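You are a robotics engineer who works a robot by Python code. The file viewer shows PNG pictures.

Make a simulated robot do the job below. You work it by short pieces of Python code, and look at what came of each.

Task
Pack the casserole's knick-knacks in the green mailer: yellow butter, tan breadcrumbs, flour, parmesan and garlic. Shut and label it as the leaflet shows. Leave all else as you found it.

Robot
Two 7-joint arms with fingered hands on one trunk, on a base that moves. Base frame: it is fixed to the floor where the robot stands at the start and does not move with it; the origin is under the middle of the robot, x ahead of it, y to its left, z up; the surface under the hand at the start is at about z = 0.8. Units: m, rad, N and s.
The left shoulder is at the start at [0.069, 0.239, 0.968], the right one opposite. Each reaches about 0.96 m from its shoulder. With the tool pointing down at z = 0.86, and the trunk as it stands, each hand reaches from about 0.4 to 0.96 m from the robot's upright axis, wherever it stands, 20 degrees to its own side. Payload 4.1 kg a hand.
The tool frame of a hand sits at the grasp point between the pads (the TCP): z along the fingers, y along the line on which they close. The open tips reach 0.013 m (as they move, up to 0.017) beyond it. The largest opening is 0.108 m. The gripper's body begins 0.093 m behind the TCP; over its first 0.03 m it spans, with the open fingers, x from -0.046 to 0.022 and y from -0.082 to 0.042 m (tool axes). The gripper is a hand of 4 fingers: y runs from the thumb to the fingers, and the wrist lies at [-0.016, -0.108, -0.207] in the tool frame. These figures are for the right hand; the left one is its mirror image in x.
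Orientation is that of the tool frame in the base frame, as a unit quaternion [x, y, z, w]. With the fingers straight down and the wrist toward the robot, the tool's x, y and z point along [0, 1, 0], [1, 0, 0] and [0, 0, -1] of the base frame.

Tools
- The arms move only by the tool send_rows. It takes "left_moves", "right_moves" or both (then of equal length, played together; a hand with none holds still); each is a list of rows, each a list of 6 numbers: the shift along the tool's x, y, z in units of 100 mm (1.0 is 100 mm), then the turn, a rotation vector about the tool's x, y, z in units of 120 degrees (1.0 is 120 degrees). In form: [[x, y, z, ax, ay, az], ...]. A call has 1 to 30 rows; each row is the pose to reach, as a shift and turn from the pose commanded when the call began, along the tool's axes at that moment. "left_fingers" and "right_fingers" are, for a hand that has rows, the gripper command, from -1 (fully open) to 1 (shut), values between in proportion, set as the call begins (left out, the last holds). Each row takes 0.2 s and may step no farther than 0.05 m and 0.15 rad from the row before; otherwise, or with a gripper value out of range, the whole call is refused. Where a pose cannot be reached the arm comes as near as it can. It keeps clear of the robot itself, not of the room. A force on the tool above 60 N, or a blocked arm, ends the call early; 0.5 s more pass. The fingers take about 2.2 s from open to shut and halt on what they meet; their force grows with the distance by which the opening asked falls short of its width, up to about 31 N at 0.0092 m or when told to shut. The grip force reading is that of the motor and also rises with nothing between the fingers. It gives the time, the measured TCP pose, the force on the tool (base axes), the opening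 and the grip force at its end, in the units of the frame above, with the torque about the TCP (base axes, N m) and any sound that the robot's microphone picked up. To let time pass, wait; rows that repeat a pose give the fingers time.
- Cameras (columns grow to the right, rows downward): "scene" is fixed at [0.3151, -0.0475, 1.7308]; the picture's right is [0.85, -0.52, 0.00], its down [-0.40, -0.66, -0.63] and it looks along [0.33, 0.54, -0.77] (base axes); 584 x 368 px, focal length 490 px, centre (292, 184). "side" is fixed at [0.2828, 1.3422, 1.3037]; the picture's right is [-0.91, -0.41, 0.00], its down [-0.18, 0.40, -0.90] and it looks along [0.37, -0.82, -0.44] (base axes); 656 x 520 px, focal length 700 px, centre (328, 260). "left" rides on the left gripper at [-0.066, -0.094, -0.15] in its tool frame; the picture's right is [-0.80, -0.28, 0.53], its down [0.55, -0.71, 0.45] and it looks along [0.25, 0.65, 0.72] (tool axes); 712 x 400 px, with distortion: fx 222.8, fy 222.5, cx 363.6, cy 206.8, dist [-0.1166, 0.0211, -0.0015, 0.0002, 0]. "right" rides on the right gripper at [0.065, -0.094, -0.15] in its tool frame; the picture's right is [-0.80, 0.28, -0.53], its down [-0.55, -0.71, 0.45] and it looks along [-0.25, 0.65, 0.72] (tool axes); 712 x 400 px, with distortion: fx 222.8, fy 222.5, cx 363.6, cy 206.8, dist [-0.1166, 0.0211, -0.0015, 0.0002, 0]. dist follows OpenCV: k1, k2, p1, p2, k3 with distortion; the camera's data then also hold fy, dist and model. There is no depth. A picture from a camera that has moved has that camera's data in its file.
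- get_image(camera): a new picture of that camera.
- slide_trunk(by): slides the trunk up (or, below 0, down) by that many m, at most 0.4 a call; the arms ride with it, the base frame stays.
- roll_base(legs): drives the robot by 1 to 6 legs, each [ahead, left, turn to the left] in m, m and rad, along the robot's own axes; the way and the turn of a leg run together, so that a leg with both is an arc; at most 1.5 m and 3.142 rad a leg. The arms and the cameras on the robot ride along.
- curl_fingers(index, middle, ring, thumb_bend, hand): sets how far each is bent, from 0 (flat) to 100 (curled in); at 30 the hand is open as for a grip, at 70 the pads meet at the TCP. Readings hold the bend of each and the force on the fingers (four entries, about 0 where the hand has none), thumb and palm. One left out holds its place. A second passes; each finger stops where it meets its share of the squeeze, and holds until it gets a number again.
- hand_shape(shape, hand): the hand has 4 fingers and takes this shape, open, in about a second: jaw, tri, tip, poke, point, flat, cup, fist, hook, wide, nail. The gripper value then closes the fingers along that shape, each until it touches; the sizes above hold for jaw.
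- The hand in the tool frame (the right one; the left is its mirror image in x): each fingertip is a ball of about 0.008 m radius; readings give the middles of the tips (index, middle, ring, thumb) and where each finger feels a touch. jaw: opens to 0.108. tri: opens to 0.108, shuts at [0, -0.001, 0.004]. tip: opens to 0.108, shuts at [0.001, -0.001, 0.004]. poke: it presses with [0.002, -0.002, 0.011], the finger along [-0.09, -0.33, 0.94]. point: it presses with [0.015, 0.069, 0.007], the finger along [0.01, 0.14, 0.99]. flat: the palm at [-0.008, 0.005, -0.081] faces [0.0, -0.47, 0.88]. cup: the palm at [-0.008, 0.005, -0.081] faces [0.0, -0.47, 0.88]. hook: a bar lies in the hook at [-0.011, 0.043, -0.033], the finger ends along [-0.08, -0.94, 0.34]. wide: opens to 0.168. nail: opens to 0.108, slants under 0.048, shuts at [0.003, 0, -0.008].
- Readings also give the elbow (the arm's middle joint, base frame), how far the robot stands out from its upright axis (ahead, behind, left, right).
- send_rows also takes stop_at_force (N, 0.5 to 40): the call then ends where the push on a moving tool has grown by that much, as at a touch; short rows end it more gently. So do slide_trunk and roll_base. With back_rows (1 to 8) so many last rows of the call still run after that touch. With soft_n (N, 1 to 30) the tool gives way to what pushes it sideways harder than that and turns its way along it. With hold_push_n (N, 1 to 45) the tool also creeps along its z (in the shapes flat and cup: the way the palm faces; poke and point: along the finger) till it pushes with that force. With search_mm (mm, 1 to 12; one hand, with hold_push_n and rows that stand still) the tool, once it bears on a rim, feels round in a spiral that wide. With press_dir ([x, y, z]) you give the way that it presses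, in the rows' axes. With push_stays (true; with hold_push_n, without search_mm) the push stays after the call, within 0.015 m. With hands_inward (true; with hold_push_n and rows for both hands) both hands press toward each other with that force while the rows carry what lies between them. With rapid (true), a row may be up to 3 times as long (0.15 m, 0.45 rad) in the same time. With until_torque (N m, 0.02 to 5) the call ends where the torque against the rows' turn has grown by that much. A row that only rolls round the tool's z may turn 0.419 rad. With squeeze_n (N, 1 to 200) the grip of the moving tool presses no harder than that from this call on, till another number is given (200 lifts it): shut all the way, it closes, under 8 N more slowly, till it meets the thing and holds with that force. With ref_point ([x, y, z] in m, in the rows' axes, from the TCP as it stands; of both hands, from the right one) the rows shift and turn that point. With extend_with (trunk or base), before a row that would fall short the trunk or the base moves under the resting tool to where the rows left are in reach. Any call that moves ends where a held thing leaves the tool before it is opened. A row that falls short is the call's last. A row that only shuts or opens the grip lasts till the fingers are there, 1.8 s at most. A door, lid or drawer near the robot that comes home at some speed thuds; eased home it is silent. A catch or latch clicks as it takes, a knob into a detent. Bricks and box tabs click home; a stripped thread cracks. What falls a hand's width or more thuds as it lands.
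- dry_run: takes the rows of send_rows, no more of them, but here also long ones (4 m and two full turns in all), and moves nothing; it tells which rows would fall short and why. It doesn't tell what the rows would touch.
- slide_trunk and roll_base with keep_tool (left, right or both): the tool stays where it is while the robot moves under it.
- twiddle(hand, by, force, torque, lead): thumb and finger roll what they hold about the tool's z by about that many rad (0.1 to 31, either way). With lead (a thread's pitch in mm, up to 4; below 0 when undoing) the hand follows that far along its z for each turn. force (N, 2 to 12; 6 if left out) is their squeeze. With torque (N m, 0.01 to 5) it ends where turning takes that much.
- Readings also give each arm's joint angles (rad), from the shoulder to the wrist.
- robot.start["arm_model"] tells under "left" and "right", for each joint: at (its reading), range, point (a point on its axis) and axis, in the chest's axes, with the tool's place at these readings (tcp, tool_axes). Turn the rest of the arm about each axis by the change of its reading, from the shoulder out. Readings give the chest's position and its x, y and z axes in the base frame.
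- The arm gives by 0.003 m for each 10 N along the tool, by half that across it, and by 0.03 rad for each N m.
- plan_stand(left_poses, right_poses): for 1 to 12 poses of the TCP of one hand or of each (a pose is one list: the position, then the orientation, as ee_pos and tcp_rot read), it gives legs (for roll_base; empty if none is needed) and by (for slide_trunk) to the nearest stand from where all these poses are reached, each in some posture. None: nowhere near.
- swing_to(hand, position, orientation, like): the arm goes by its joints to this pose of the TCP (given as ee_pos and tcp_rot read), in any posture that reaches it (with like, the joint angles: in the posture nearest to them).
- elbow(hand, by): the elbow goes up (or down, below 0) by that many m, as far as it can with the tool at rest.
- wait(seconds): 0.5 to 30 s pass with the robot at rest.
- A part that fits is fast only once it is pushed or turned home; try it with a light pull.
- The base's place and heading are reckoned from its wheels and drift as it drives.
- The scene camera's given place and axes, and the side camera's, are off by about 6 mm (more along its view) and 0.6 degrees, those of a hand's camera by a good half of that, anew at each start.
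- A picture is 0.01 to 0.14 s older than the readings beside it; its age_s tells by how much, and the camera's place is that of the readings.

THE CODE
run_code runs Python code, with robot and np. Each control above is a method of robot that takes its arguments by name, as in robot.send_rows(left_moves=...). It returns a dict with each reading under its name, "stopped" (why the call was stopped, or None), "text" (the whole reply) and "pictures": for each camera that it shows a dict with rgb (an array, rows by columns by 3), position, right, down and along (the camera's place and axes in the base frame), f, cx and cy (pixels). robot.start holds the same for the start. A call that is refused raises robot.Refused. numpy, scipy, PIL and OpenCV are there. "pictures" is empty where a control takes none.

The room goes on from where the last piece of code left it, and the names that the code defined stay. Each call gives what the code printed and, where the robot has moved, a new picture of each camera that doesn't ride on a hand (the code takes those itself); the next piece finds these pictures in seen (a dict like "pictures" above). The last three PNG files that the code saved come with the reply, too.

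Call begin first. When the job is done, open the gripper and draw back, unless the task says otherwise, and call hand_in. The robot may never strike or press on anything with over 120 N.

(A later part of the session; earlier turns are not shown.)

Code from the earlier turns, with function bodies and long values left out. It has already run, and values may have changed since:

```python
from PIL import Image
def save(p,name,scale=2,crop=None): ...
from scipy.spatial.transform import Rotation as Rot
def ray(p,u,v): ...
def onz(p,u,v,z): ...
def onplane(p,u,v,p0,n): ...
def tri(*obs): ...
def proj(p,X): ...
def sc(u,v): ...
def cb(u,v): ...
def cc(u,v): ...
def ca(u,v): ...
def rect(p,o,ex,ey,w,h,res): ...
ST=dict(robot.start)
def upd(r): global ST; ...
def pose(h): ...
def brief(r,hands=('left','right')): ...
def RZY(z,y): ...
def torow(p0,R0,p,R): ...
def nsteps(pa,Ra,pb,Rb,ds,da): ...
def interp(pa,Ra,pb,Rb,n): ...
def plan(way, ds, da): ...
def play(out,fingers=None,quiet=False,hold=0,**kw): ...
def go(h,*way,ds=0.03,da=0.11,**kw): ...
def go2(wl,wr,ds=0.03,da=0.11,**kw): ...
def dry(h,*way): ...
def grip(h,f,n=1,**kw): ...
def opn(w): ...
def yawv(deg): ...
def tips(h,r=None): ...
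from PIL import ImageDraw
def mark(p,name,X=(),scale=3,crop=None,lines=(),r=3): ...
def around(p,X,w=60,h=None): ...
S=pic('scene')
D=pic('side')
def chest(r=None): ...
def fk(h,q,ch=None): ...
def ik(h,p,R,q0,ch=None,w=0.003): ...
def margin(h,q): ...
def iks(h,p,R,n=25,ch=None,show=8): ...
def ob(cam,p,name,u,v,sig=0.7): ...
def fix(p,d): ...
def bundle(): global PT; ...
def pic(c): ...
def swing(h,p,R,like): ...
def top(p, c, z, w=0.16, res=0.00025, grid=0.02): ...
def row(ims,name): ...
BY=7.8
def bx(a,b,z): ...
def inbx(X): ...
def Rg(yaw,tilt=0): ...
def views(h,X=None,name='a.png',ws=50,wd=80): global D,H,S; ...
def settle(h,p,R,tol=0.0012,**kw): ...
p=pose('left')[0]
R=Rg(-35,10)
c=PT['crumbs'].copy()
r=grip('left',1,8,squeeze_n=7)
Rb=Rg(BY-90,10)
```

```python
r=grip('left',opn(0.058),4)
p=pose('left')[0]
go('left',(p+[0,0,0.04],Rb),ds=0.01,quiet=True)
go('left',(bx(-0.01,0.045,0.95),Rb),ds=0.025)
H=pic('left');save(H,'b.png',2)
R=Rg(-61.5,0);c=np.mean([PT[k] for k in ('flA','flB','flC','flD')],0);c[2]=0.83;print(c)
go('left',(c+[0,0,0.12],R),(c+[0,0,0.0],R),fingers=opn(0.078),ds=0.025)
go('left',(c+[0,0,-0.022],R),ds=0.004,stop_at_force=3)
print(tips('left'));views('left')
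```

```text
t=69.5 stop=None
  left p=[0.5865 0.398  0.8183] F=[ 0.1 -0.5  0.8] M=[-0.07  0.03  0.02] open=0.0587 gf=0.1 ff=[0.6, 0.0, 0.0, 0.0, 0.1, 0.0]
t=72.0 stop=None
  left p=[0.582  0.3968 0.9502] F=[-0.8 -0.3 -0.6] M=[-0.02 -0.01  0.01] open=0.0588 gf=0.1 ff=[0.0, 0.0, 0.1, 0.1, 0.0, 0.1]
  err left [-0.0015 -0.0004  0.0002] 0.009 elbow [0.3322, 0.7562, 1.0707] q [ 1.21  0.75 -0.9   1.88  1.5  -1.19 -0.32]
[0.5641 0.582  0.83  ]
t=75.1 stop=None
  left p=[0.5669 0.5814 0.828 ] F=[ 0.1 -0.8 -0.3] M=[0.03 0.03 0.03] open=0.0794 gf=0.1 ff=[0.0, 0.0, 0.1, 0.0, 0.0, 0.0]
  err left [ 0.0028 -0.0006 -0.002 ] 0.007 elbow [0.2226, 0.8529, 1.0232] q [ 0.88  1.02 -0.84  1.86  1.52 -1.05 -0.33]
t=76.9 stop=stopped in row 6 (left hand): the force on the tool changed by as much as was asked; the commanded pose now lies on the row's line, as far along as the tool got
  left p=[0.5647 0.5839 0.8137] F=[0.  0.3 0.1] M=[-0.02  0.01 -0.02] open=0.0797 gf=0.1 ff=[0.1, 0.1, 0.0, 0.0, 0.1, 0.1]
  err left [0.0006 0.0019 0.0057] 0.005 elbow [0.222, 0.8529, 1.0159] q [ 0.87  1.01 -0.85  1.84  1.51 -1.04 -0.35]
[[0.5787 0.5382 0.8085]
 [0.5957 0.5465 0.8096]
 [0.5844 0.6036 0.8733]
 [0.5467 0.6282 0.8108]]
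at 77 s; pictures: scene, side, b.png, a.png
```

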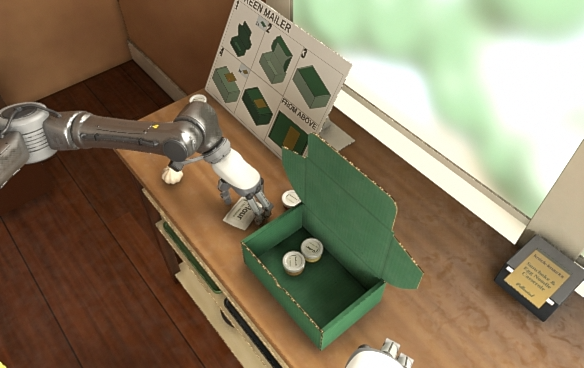

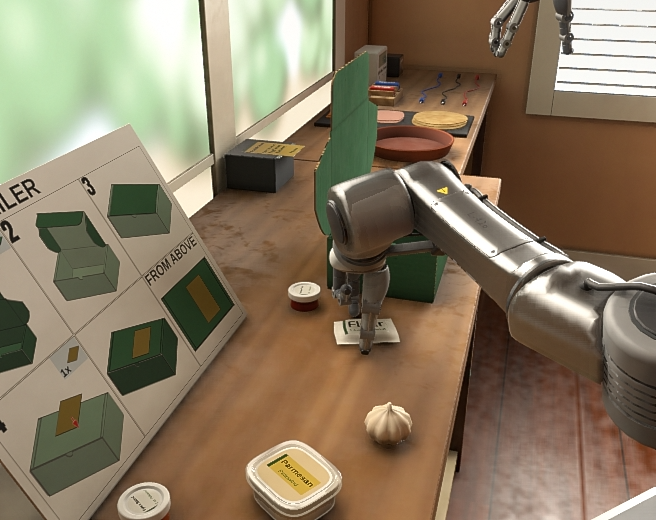

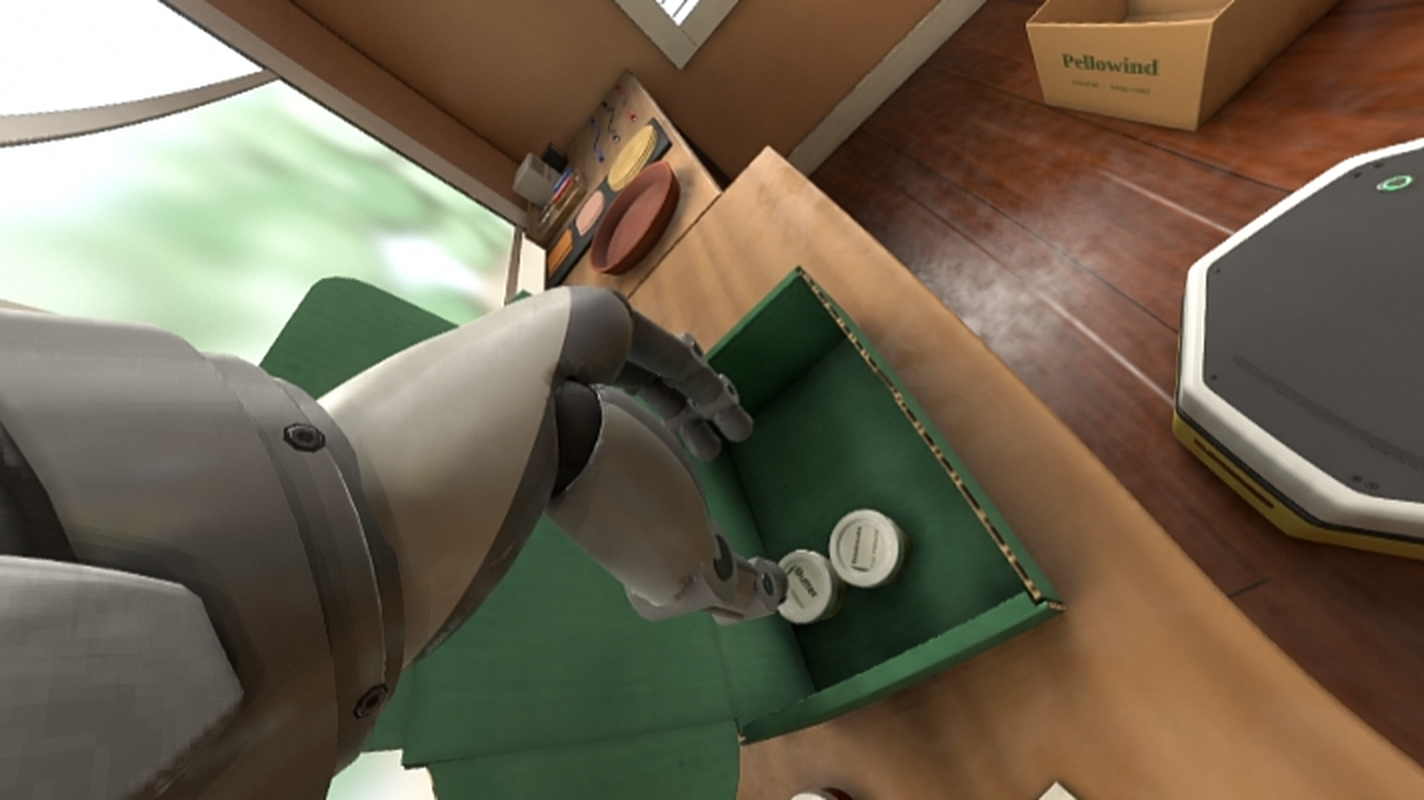

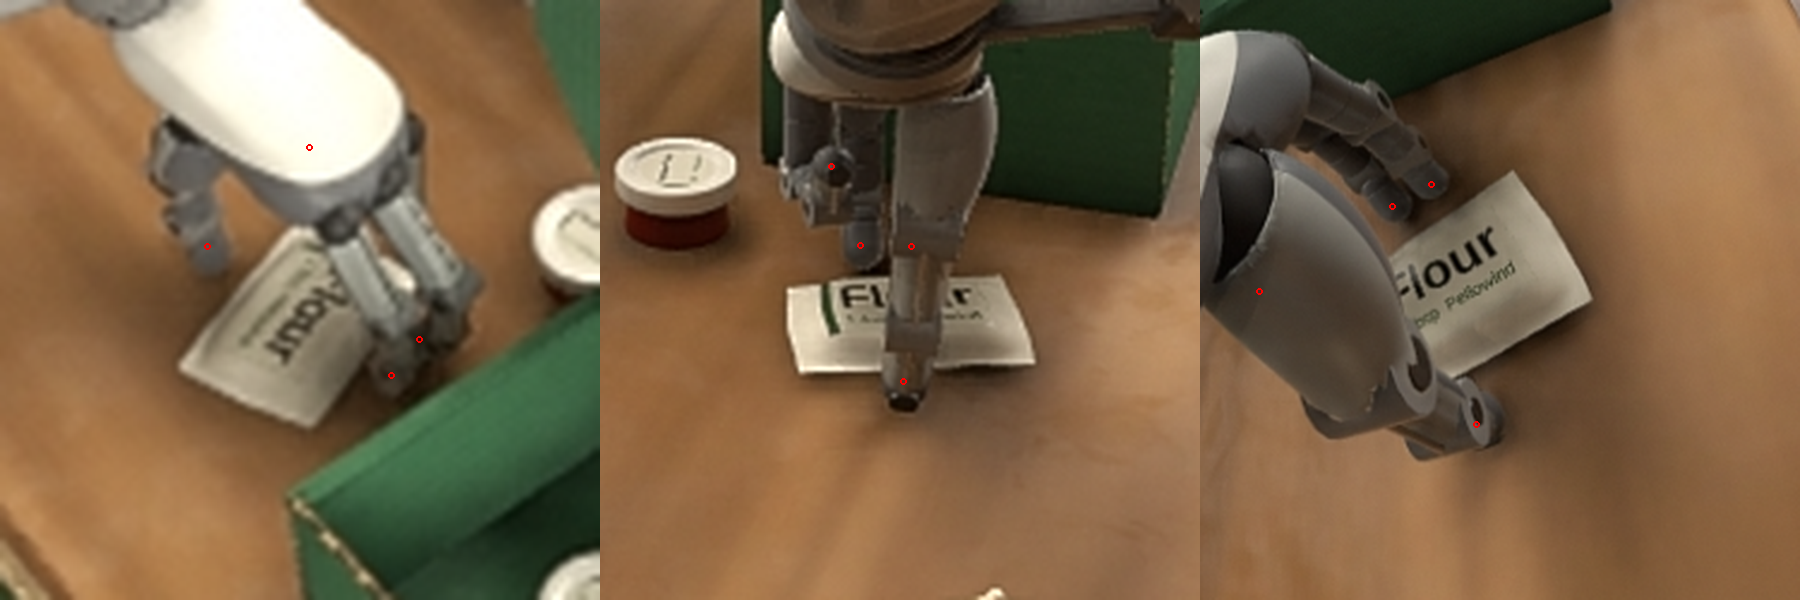

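```python
r=grip('left',0.0+opn(0.03),10,squeeze_n=5,hold_push_n=2);print(r['left_fingertips'])
go('left',(pose('left')[0]+[0,0,0.03],R),ds=0.006)
views('left')
```

```text
t=80.0 stop=None
  left p=[0.5646 0.5835 0.8142] F=[ 0.3 -0.9  2.7] M=[ 0.03  0.01 -0.02] open=0.0296 gf=0.8 ff=[0.1, 0.0, 0.1, 0.0, 0.1, 0.0]
[[-0.0088, 0.0193, 0.0054], [0.0093, 0.0218, 0.0052], [0.027, -0.0078, -0.0617], [0.002, -0.0256, 0.0027]]
t=81.7 stop=stopped in row 5 (left hand): the held thing left the tool; the commanded pose is now the measured one
  left p=[0.5644 0.5835 0.8356] F=[ 0.  -0.3 -0.4] M=[-0.01 -0.02 -0.02] open=0.0286 gf=0.0 ff=[0.0, 0.0, 0.0, 0.1, 0.0, 0.0]
  err left [-0.0002  0.     -0.0086] 0.005 elbow [0.223, 0.8545, 1.0236] q [ 0.89  1.03 -0.83  1.86  1.54 -1.07 -0.33]
at 82 s; pictures: scene, side, a.png
```

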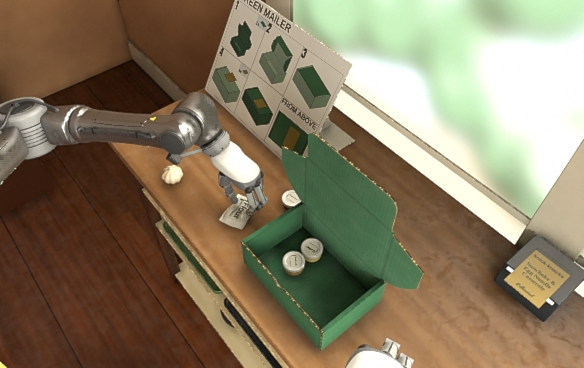

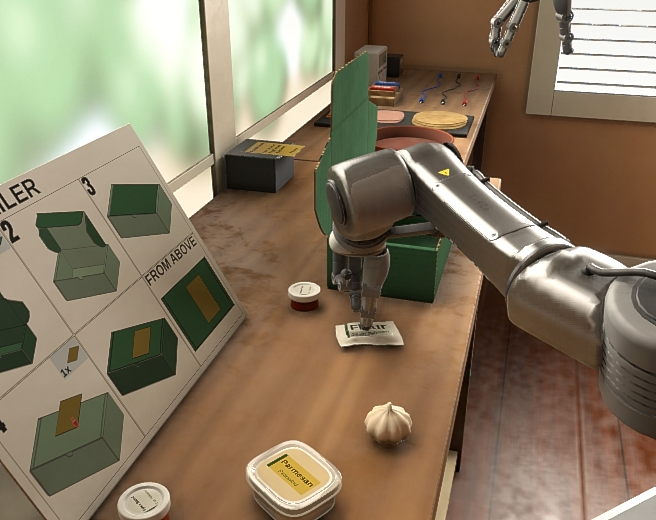

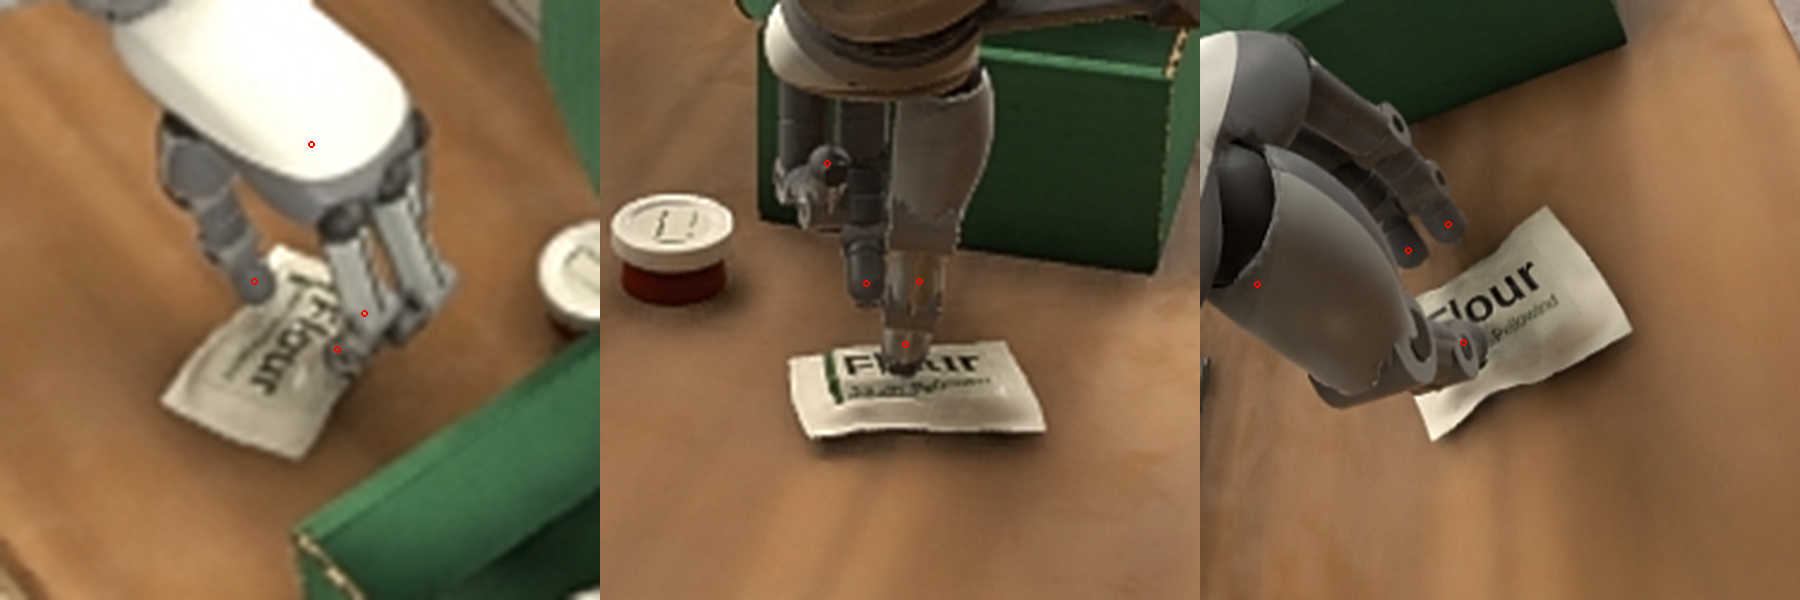

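```python
row([top(p,[0.56,0.585],0.806,0.14) for p in (H,S,D)],'b.png')
```

```text
at 82 s; pictures: b.png
```

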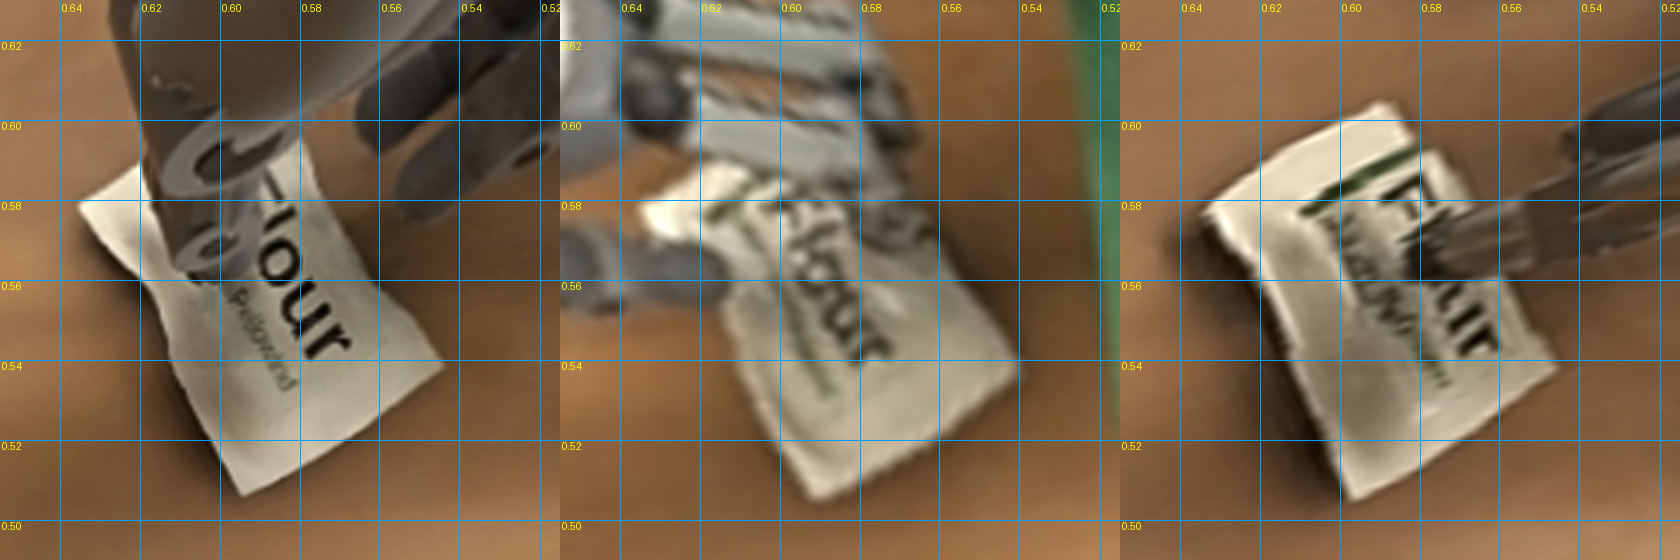

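```python
R=Rg(-61,0)*Rot.from_rotvec([-0.035,0,0]);c=np.array([0.5565,0.590,0.83])
go('left',(c+[0,0,0.005],R),fingers=opn(0.072),hold=5,quiet=True)
go('left',(c+[0,0,-0.022],R),ds=0.004,stop_at_force=3)
r=grip('left',1,14,squeeze_n=5,hold_push_n=2);print(r['left_fingertips'])
go('left',(pose('left')[0]+[0,0,0.035],R),ds=0.006)
views('left')
```

```text
t=85.7 stop=stopped in row 7 (left hand): the force on the tool changed by as much as was asked; the commanded pose now lies on the row's line, as far along as the tool got
  left p=[0.5557 0.5906 0.8137] F=[0.3 0.3 1.2] M=[ 0.02  0.01 -0.02] open=0.0718 gf=0.1 ff=[0.0, 0.0, 0.2, 0.1, 0.8, 0.0]
  err left [-0.0008  0.0006  0.0057] 0.004 elbow [0.207, 0.8596, 1.0119] q [ 0.82  1.04 -0.82  1.88  1.52 -1.01 -0.35]
t=90.6 stop=None
  left p=[0.5554 0.5904 0.8146] F=[1.2 0.8 2.5] M=[0.05 0.01 0.02] open=0.0003 gf=4.9 ff=[0.0, 0.0, 0.0, 0.0, 0.0, 0.0]
[[-0.0105, -0.0006, 0.0025], [0.0086, -0.0005, 0.0031], [0.027, -0.0068, -0.0696], [0.0009, -0.0199, 0.0025]]
t=92.5 stop=None
  left p=[0.5564 0.5882 0.8485] F=[0.1 0.5 0.1] M=[-0.01  0.03 -0.04] open=0.0006 gf=4.4 ff=[0.0, 0.0, 0.0, 0.0, 0.0, 0.1]
  err left [ 0.001  -0.0022 -0.0011] 0.002 elbow [0.2081, 0.8606, 1.0262] q [ 0.86  1.07 -0.79  1.91  1.56 -1.05 -0.32]
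at 93 s; pictures: scene, side, a.png
```

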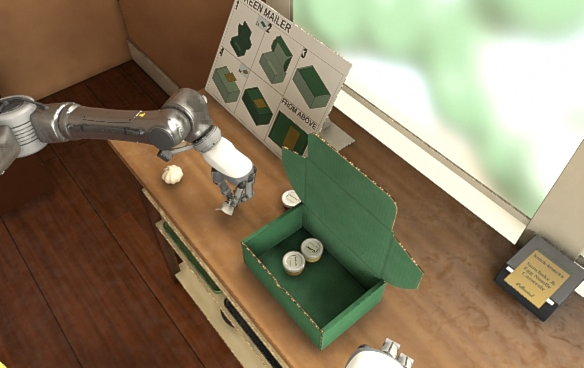

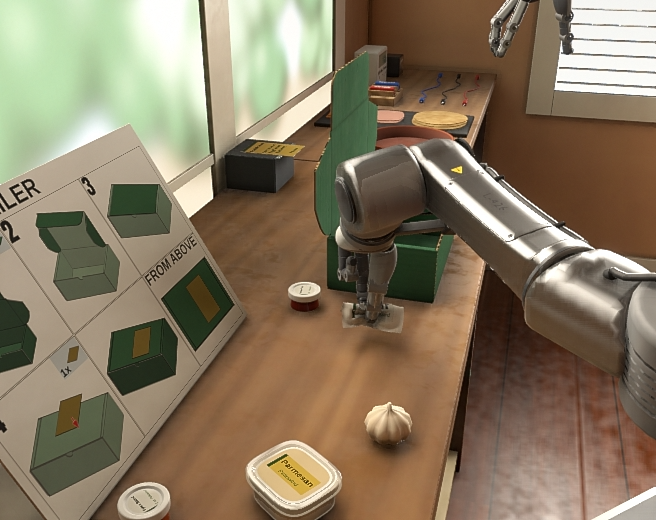

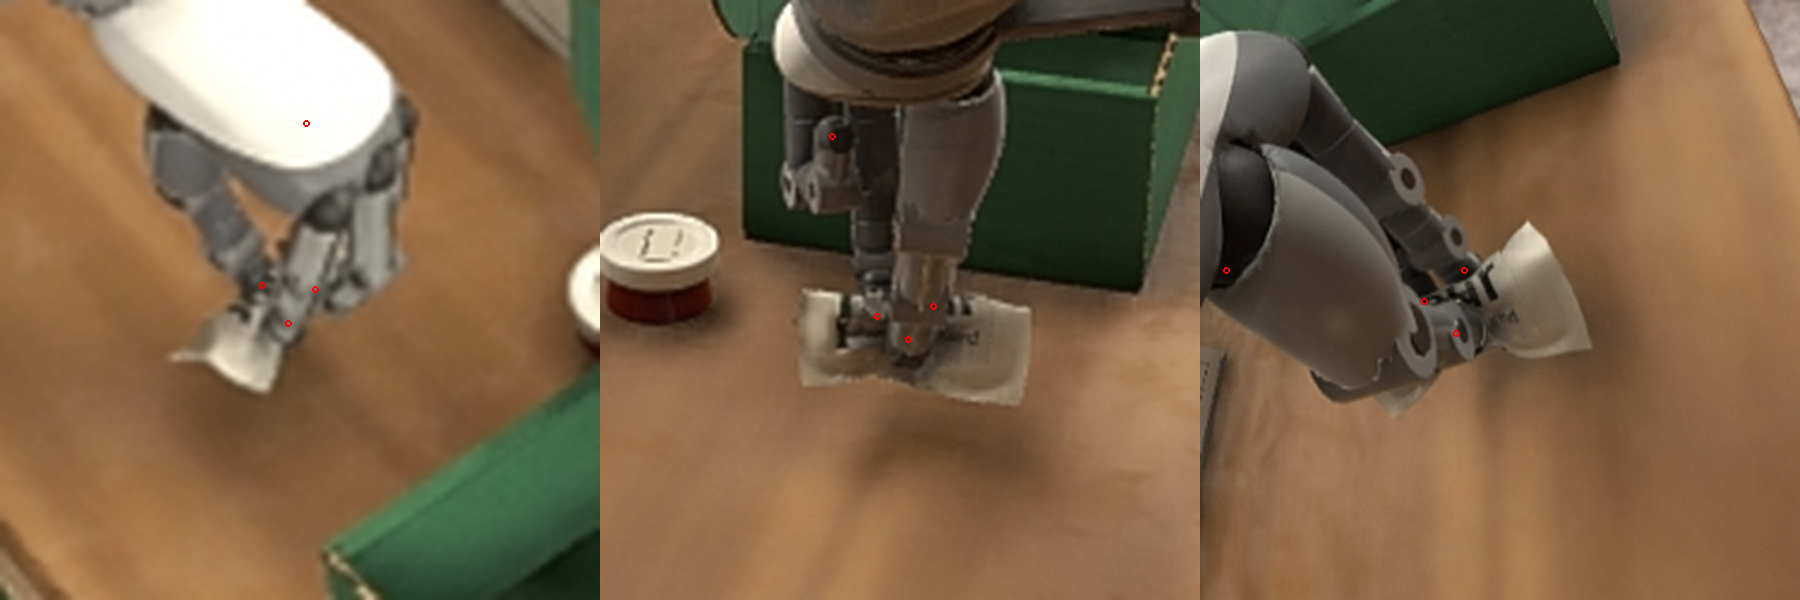

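```python
Rb=Rg(BY-90,4)
go('left',(np.array([0.56,0.585,0.94]),R),(bx(0.005,0.041,0.94),Rb),ds=0.018)
if not ST['stopped']:
    go('left',(bx(0.018,0.041,0.875),Rb),ds=0.012,quiet=True)
    go('left',(bx(0.020,0.041,0.846),Rb),ds=0.005,stop_at_force=2.5)
views('left')
```

```text
t=96.7 stop=None
  left p=[0.598  0.3954 0.9381] F=[ 0.  -0.7 -0.6] M=[0.   0.02 0.  ] open=0.0007 gf=4.6 ff=[0.0, 0.0, 0.0, 0.1, 0.0, 0.0]
  err left [-0.0009  0.0001 -0.0019] 0.003 elbow [0.3416, 0.7405, 1.0629] q [ 1.23  0.7  -0.88  1.74  1.6  -1.24 -0.39]
t=101.0 stop=None
  left p=[0.6138 0.3967 0.8467] F=[ 0.  -0.2  0.9] M=[ 0.02  0.   -0.01] open=0.0008 gf=4.8 ff=[0.1, 0.1, 0.0, 0.0, 0.1, 0.0]
  err left [ 0.     -0.0006  0.0007] 0.007 elbow [0.337, 0.7259, 1.0163] q [ 1.12  0.63 -0.94  1.64  1.52 -1.16 -0.5 ]
at 101 s; pictures: scene, side, a.png
```

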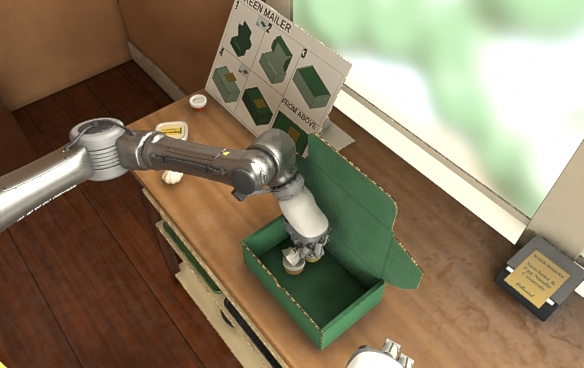

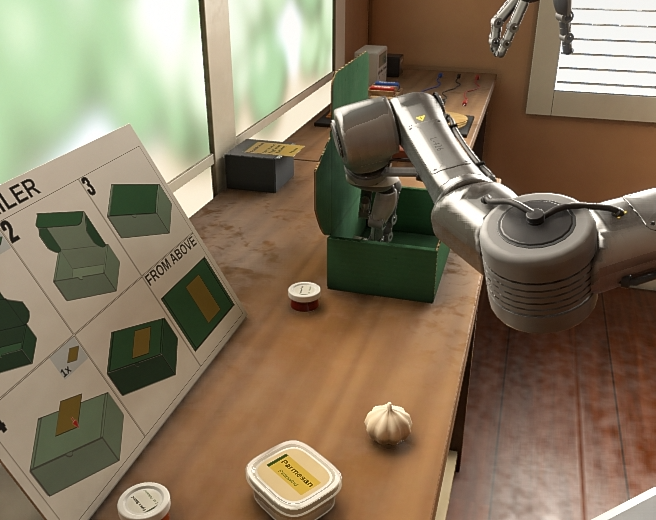

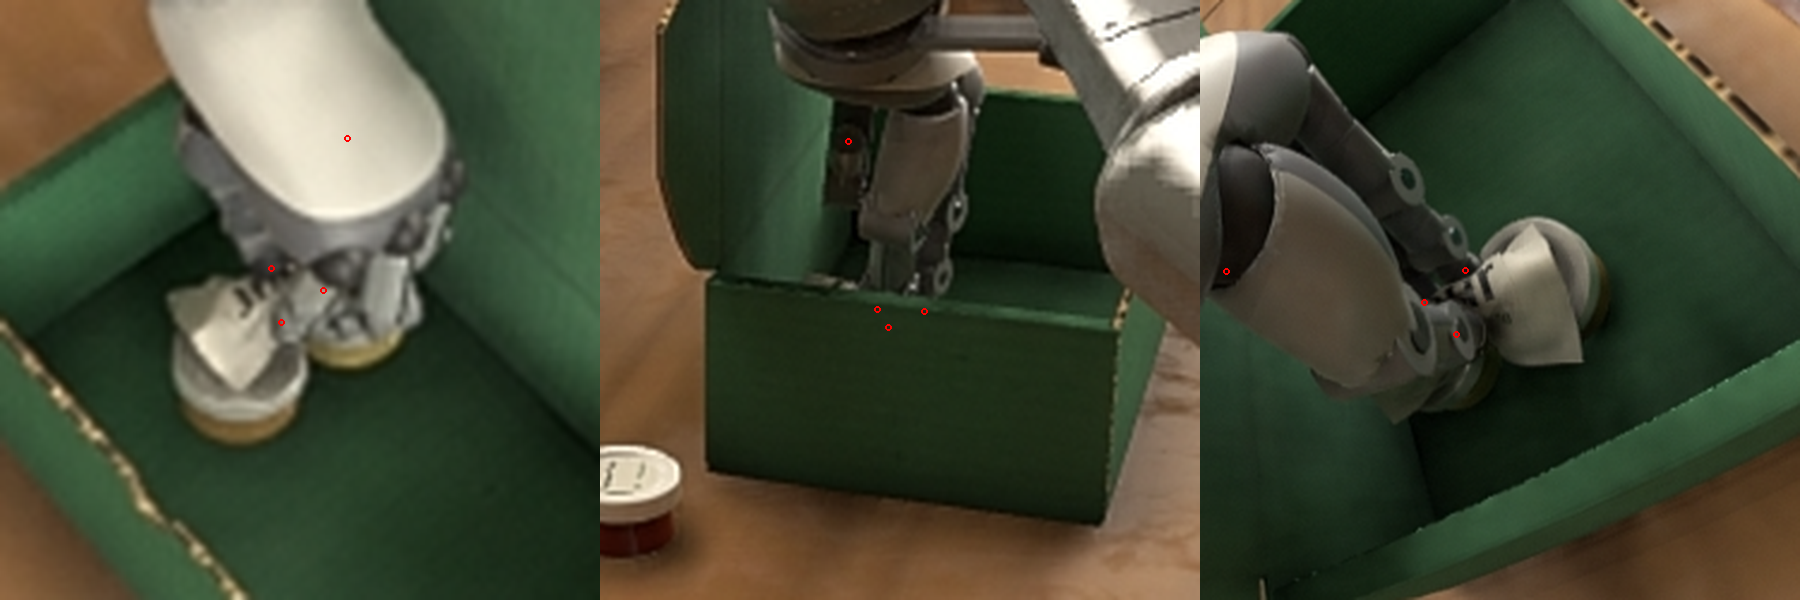

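```python
go('left',(bx(0.020,0.044,0.844),Rb),quiet=True)
r=grip('left',opn(0.06),7)
p=pose('left')[0]
go('left',(p+[0,0,0.04],Rb),ds=0.01,quiet=True)
go('left',(bx(-0.01,0.045,0.95),Rb),ds=0.025,quiet=True)
H=pic('left')
R=Rg(-25,15);c=np.array([0.5175,0.889,0.826])
go('left',(bx(-0.03,0.25,0.96),Rg(-50,10)),(c+[0,0,0.11],R),(c+[0,0,0.05],R),fingers=-1)
S=pic('scene')
def topb(p,z,w=0.30,h=0.22,res=0.0004,a0=0,b0=0,grid=0.02):
    o=bx(a0+h/2,b0+w/2,z);im=Image.fromarray(rect(p,o,-yawv(BY+90),-yawv(BY),w,h,res));d=ImageDraw.Draw(im,'RGBA')
    for a in np.arange(np.ceil((a0-h/2)/grid),(a0+h/2)/grid)*grid:
        v=(a0+h/2-a)/res;d.line((0,v,im.width,v),fill=(0,200,255,90));d.text((2,v),'%.2f'%a,fill=(255,255,0))
    for b in np.arange(np.ceil((b0-w/2)/grid),(b0+w/2)/grid)*grid:
        u=(b0+w/2-b)/res;d.line((u,0,u,im.height),fill=(0,200,255,90));d.text((u+2,2),'%.2f'%b,fill=(255,255,0))
    return im
row([topb(H,0.835),topb(S,0.835)],'b.png')
views('left',c)
```

```text
t=104.7 stop=None
  left p=[0.6154 0.4002 0.8435] F=[ 0.6 -0.2  0.1] M=[0.01 0.02 0.01] open=0.0606 gf=0.0 ff=[0.1, 0.0, 0.0, 0.1, 0.1, 0.0]
t=111.3 stop=None
  left p=[0.5157 0.8887 0.8754] F=[ 0.  -0.8 -0.1] M=[ 0.02 -0.06  0.  ] open=0.1039 gf=0.1 ff=[0.0, 0.0, 0.0, 0.0, 0.0, 0.0]
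  err left [-0.0018 -0.0003 -0.0006] 0.007 elbow [0.0596, 0.9271, 1.1151] q [ 0.56  1.53 -0.68  1.88  1.29 -0.76 -0.05]
at 111 s; pictures: scene, side, b.png, a.png
```

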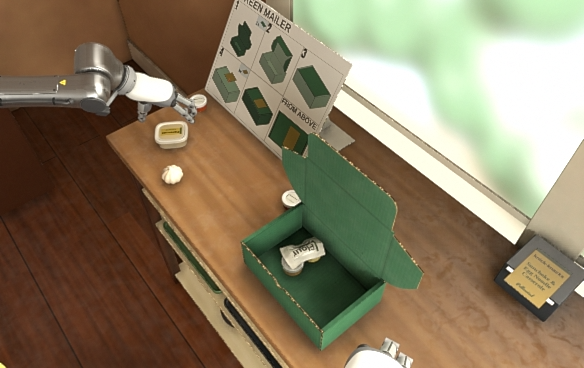

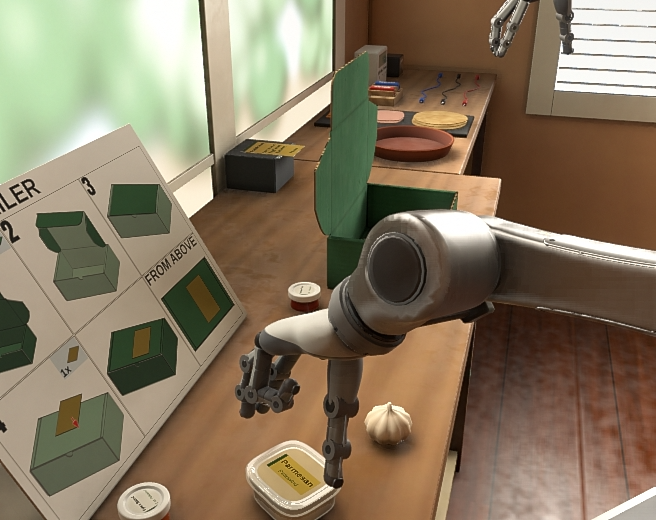

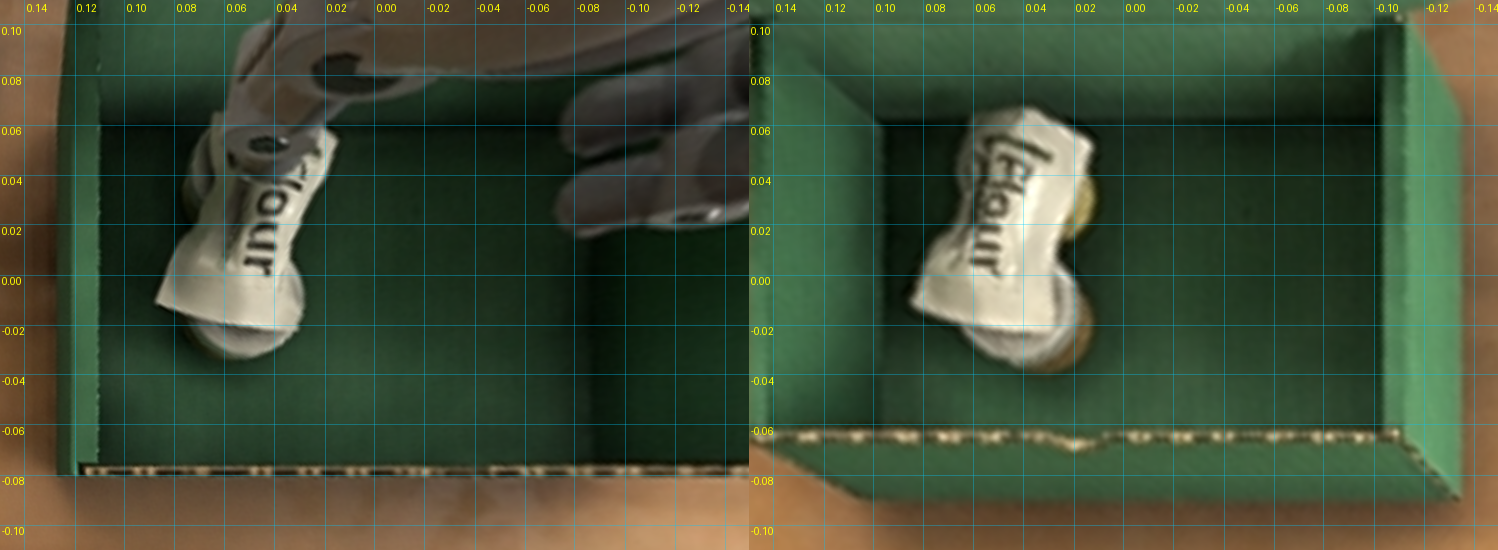

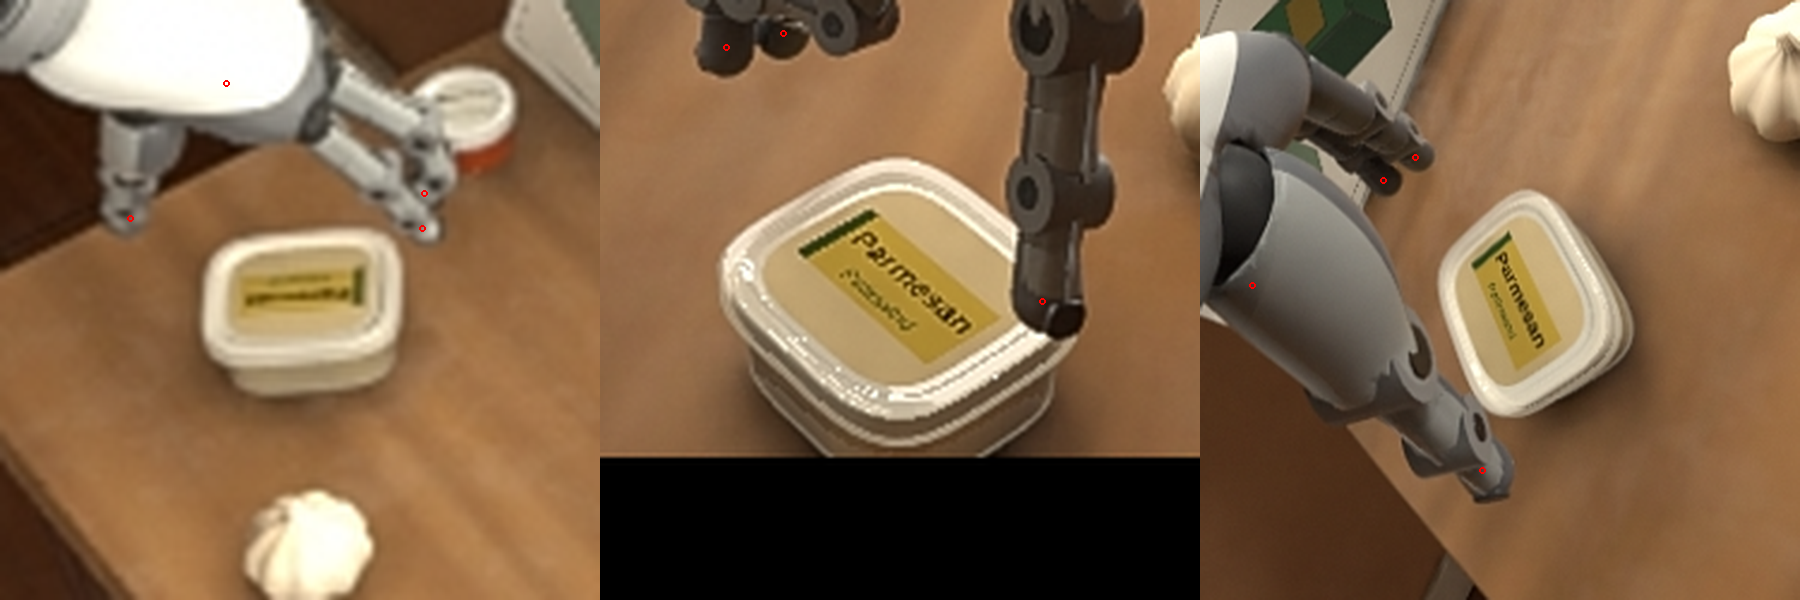

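```python
c=np.array([0.5175,0.889,0.826])-0.003*yawv(65)
go('left',(c,R),ds=0.01,stop_at_force=4);settle('left',c,R)
r=grip('left',1,7,squeeze_n=8);print(r['left_fingertips'])
go('left',(pose('left')[0]+[0,0,0.04],R),ds=0.01)
views('left',wd=100)
```

```text
t=114.4 stop=None
  left p=[0.5183 0.8869 0.8262] F=[-0.7  0.1 -0.6] M=[ 0.01  0.02 -0.01] open=0.1039 gf=0.0 ff=[0.1, 0.0, 0.0, 0.0, 0.0, 0.0]
  err left [0.0021 0.0006 0.0002] 0.005 elbow [0.0644, 0.9221, 1.0884] q [ 0.52  1.47 -0.74  1.86  1.19 -0.7  -0.01]
t=117.8 stop=None
  left p=[0.5163 0.8853 0.8259] F=[-0.6  0.1 -0.7] M=[ 0.01 -0.04 -0.01] open=0.0808 gf=7.7 ff=[4.3, 3.2, 0.0, 0.0, 7.7, 0.0]
[[-0.0084, 0.045, 0.004], [0.0091, 0.0476, 0.0043], [0.0282, -0.0048, -0.0709], [0.006, -0.0494, 0.003]]
t=119.1 stop=None
  left p=[0.5155 0.886  0.8671] F=[ 0.9 -1.6  0.2] M=[ 0.01  0.   -0.02] open=0.0806 gf=7.9 ff=[4.0, 3.2, 0.0, 0.0, 7.3, 0.0]
  err left [-0.0008  0.0007  0.0012] 0.005 elbow [0.0594, 0.9288, 1.1107] q [ 0.57  1.53 -0.71  1.89  1.28 -0.76 -0.03]
at 119 s; pictures: scene, side, a.png
```

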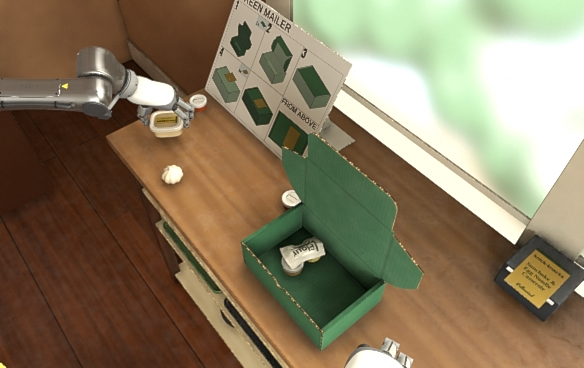

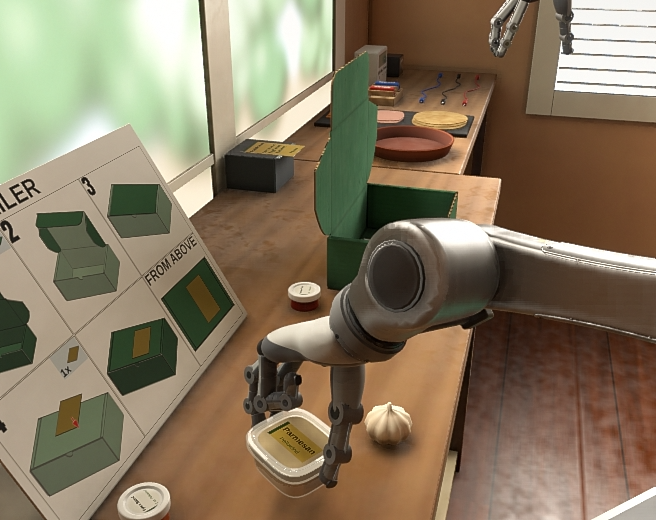

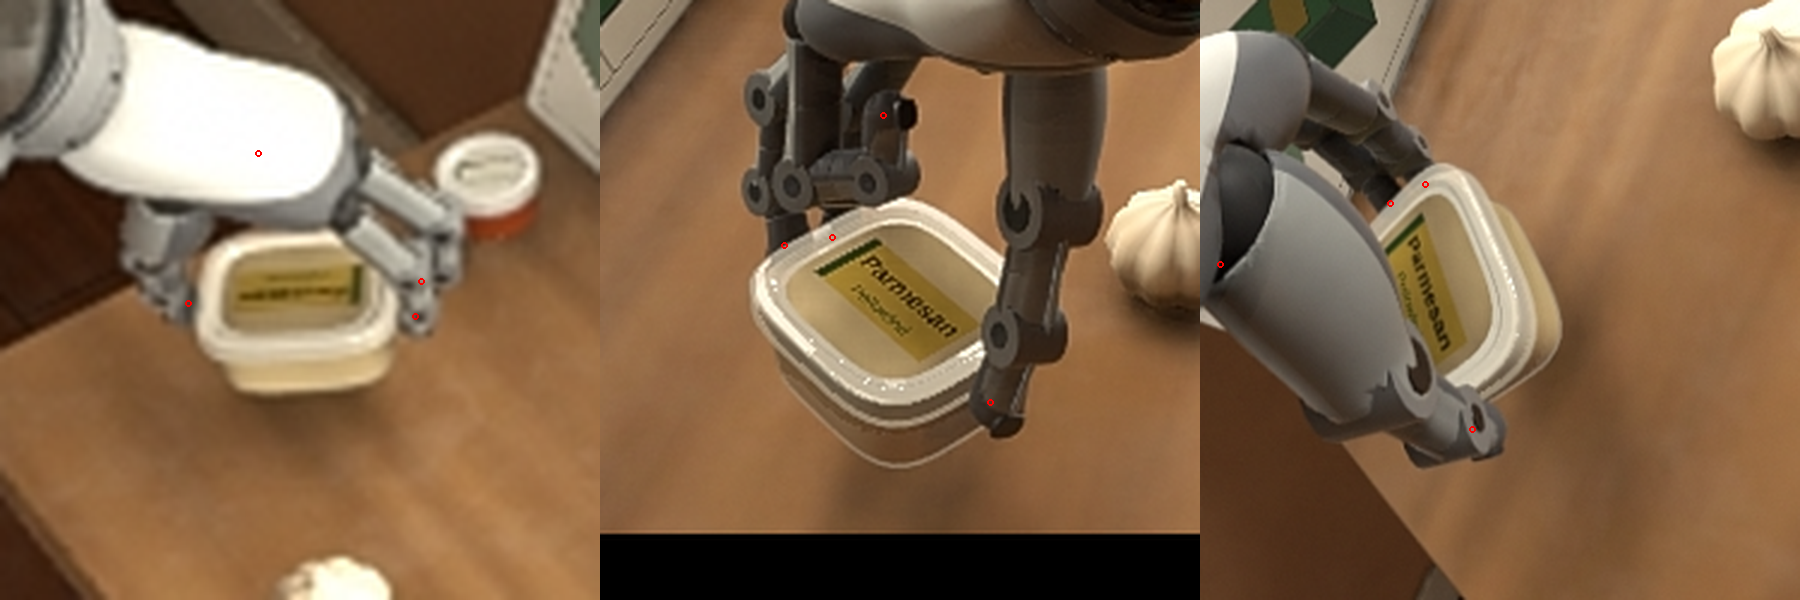

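```python
Rb=Rg(BY-90,15)
go('left',(np.array([0.515,0.87,0.96]),R),(bx(-0.02,0.2,0.96),Rg(-65,15)),(bx(0.0,-0.033,0.96),Rb),(bx(0.022,-0.035,0.905),Rb),ds=0.025)
if not ST['stopped']:
    go('left',(bx(0.027,-0.036,0.85),Rb),ds=0.01,stop_at_force=3)
views('left',ws=60)
```

```text
t=126.4 stop=None
  left p=[0.6266 0.3233 0.9057] F=[ 0.3  0.3 -1.3] M=[-0.01  0.    0.  ] open=0.0828 gf=7.9 ff=[4.0, 3.7, 0.0, 0.0, 7.7, 0.1]
  err left [0.0006 0.001  0.0007] 0.007 elbow [0.3606, 0.6908, 1.0422] q [ 1.22  0.56 -1.    1.73  1.28 -1.09 -0.32]
t=129.2 stop=None
  left p=[0.6311 0.3208 0.8496] F=[ 0.7 -0.3 -0.1] M=[ 0.   -0.02 -0.03] open=0.0820 gf=7.8 ff=[3.9, 3.5, 0.0, 0.2, 7.4, 0.0]
  err left [-0.     -0.0012 -0.0004] 0.007 elbow [0.3562, 0.6865, 1.0118] q [ 1.16  0.52 -1.04  1.68  1.23 -1.03 -0.35]
at 129 s; pictures: scene, side, a.png
```

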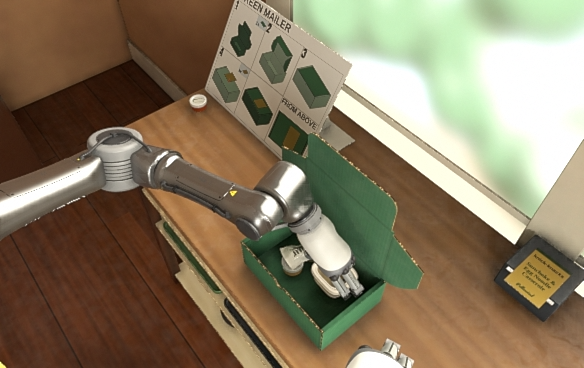

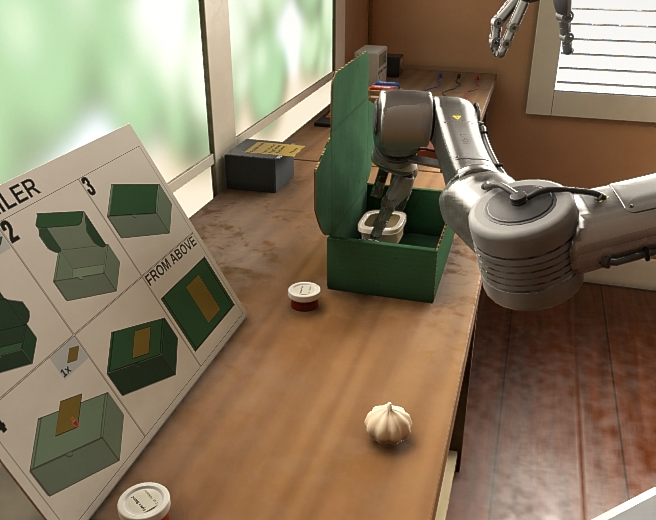

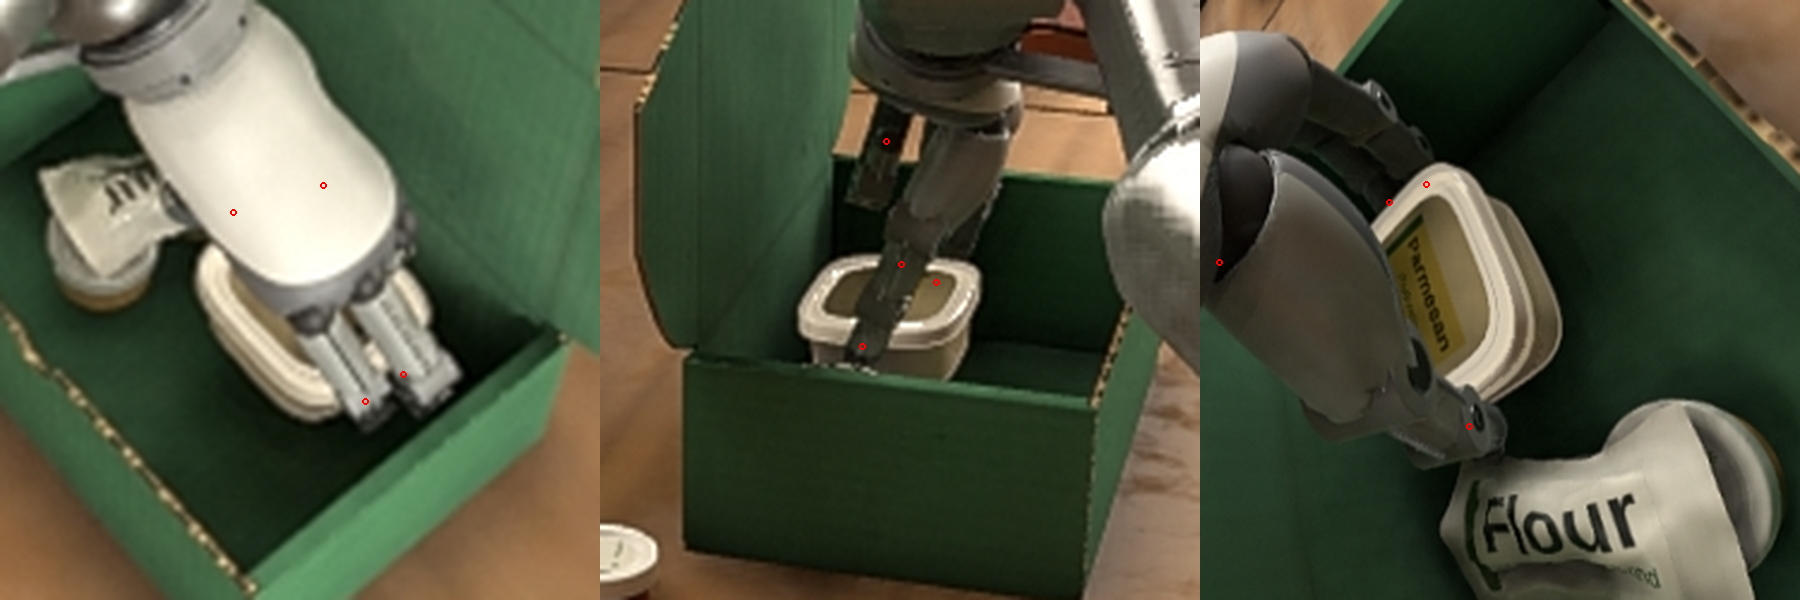

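```python
go('left',(bx(0.027,-0.038,0.827),Rb),ds=0.005,stop_at_force=3)
r=grip('left',opn(0.093),4);print(r['left_fingertips'])
p=pose('left')[0]
go('left',(p+[0,0,0.035],Rb),ds=0.007,stop_at_force=3)
go('left',(bx(0.0,-0.03,0.95),Rb),ds=0.02,quiet=True)
go('left',(bx(-0.03,0.06,0.97),Rb),ds=0.025,quiet=True)
H=pic('left');S=pic('scene')
row([topb(H,0.838),topb(S,0.838)],'b.png')
```

```text
t=130.7 stop=None
  left p=[0.6307 0.3201 0.828 ] F=[-1.  -0.5  2.2] M=[ 0.06 -0.04  0.  ] open=0.0815 gf=7.7 ff=[4.7, 3.3, 0.0, 0.0, 7.8, 0.0]
  err left [-0.0007  0.0001  0.001 ] 0.008 elbow [0.3514, 0.6821, 0.9989] q [ 1.13  0.51 -1.06  1.66  1.19 -1.   -0.37]
t=132.1 stop=None
  left p=[0.631  0.3204 0.8262] F=[-0.1  0.  -0.3] M=[-0.01  0.    0.  ] open=0.0934 gf=0.0 ff=[0.1, 0.0, 0.0, 0.1, 0.0, 0.0]
[[-0.0092, 0.0548, 0.0044], [0.0096, 0.0543, 0.0046], [0.0274, -0.0069, -0.0596], [0.0062, -0.0534, 0.0032]]
t=133.9 stop=None
  left p=[0.6304 0.32   0.8623] F=[-0.5  0.7  0. ] M=[0.03 0.   0.  ] open=0.0934 gf=0.1 ff=[0.0, 0.0, 0.0, 0.0, 0.0, 0.0]
  err left [-0.0006 -0.0004  0.0011] 0.006 elbow [0.3545, 0.6857, 1.0211] q [ 1.17  0.52 -1.03  1.68  1.25 -1.04 -0.36]
at 137 s; pictures: scene, side, b.png
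```

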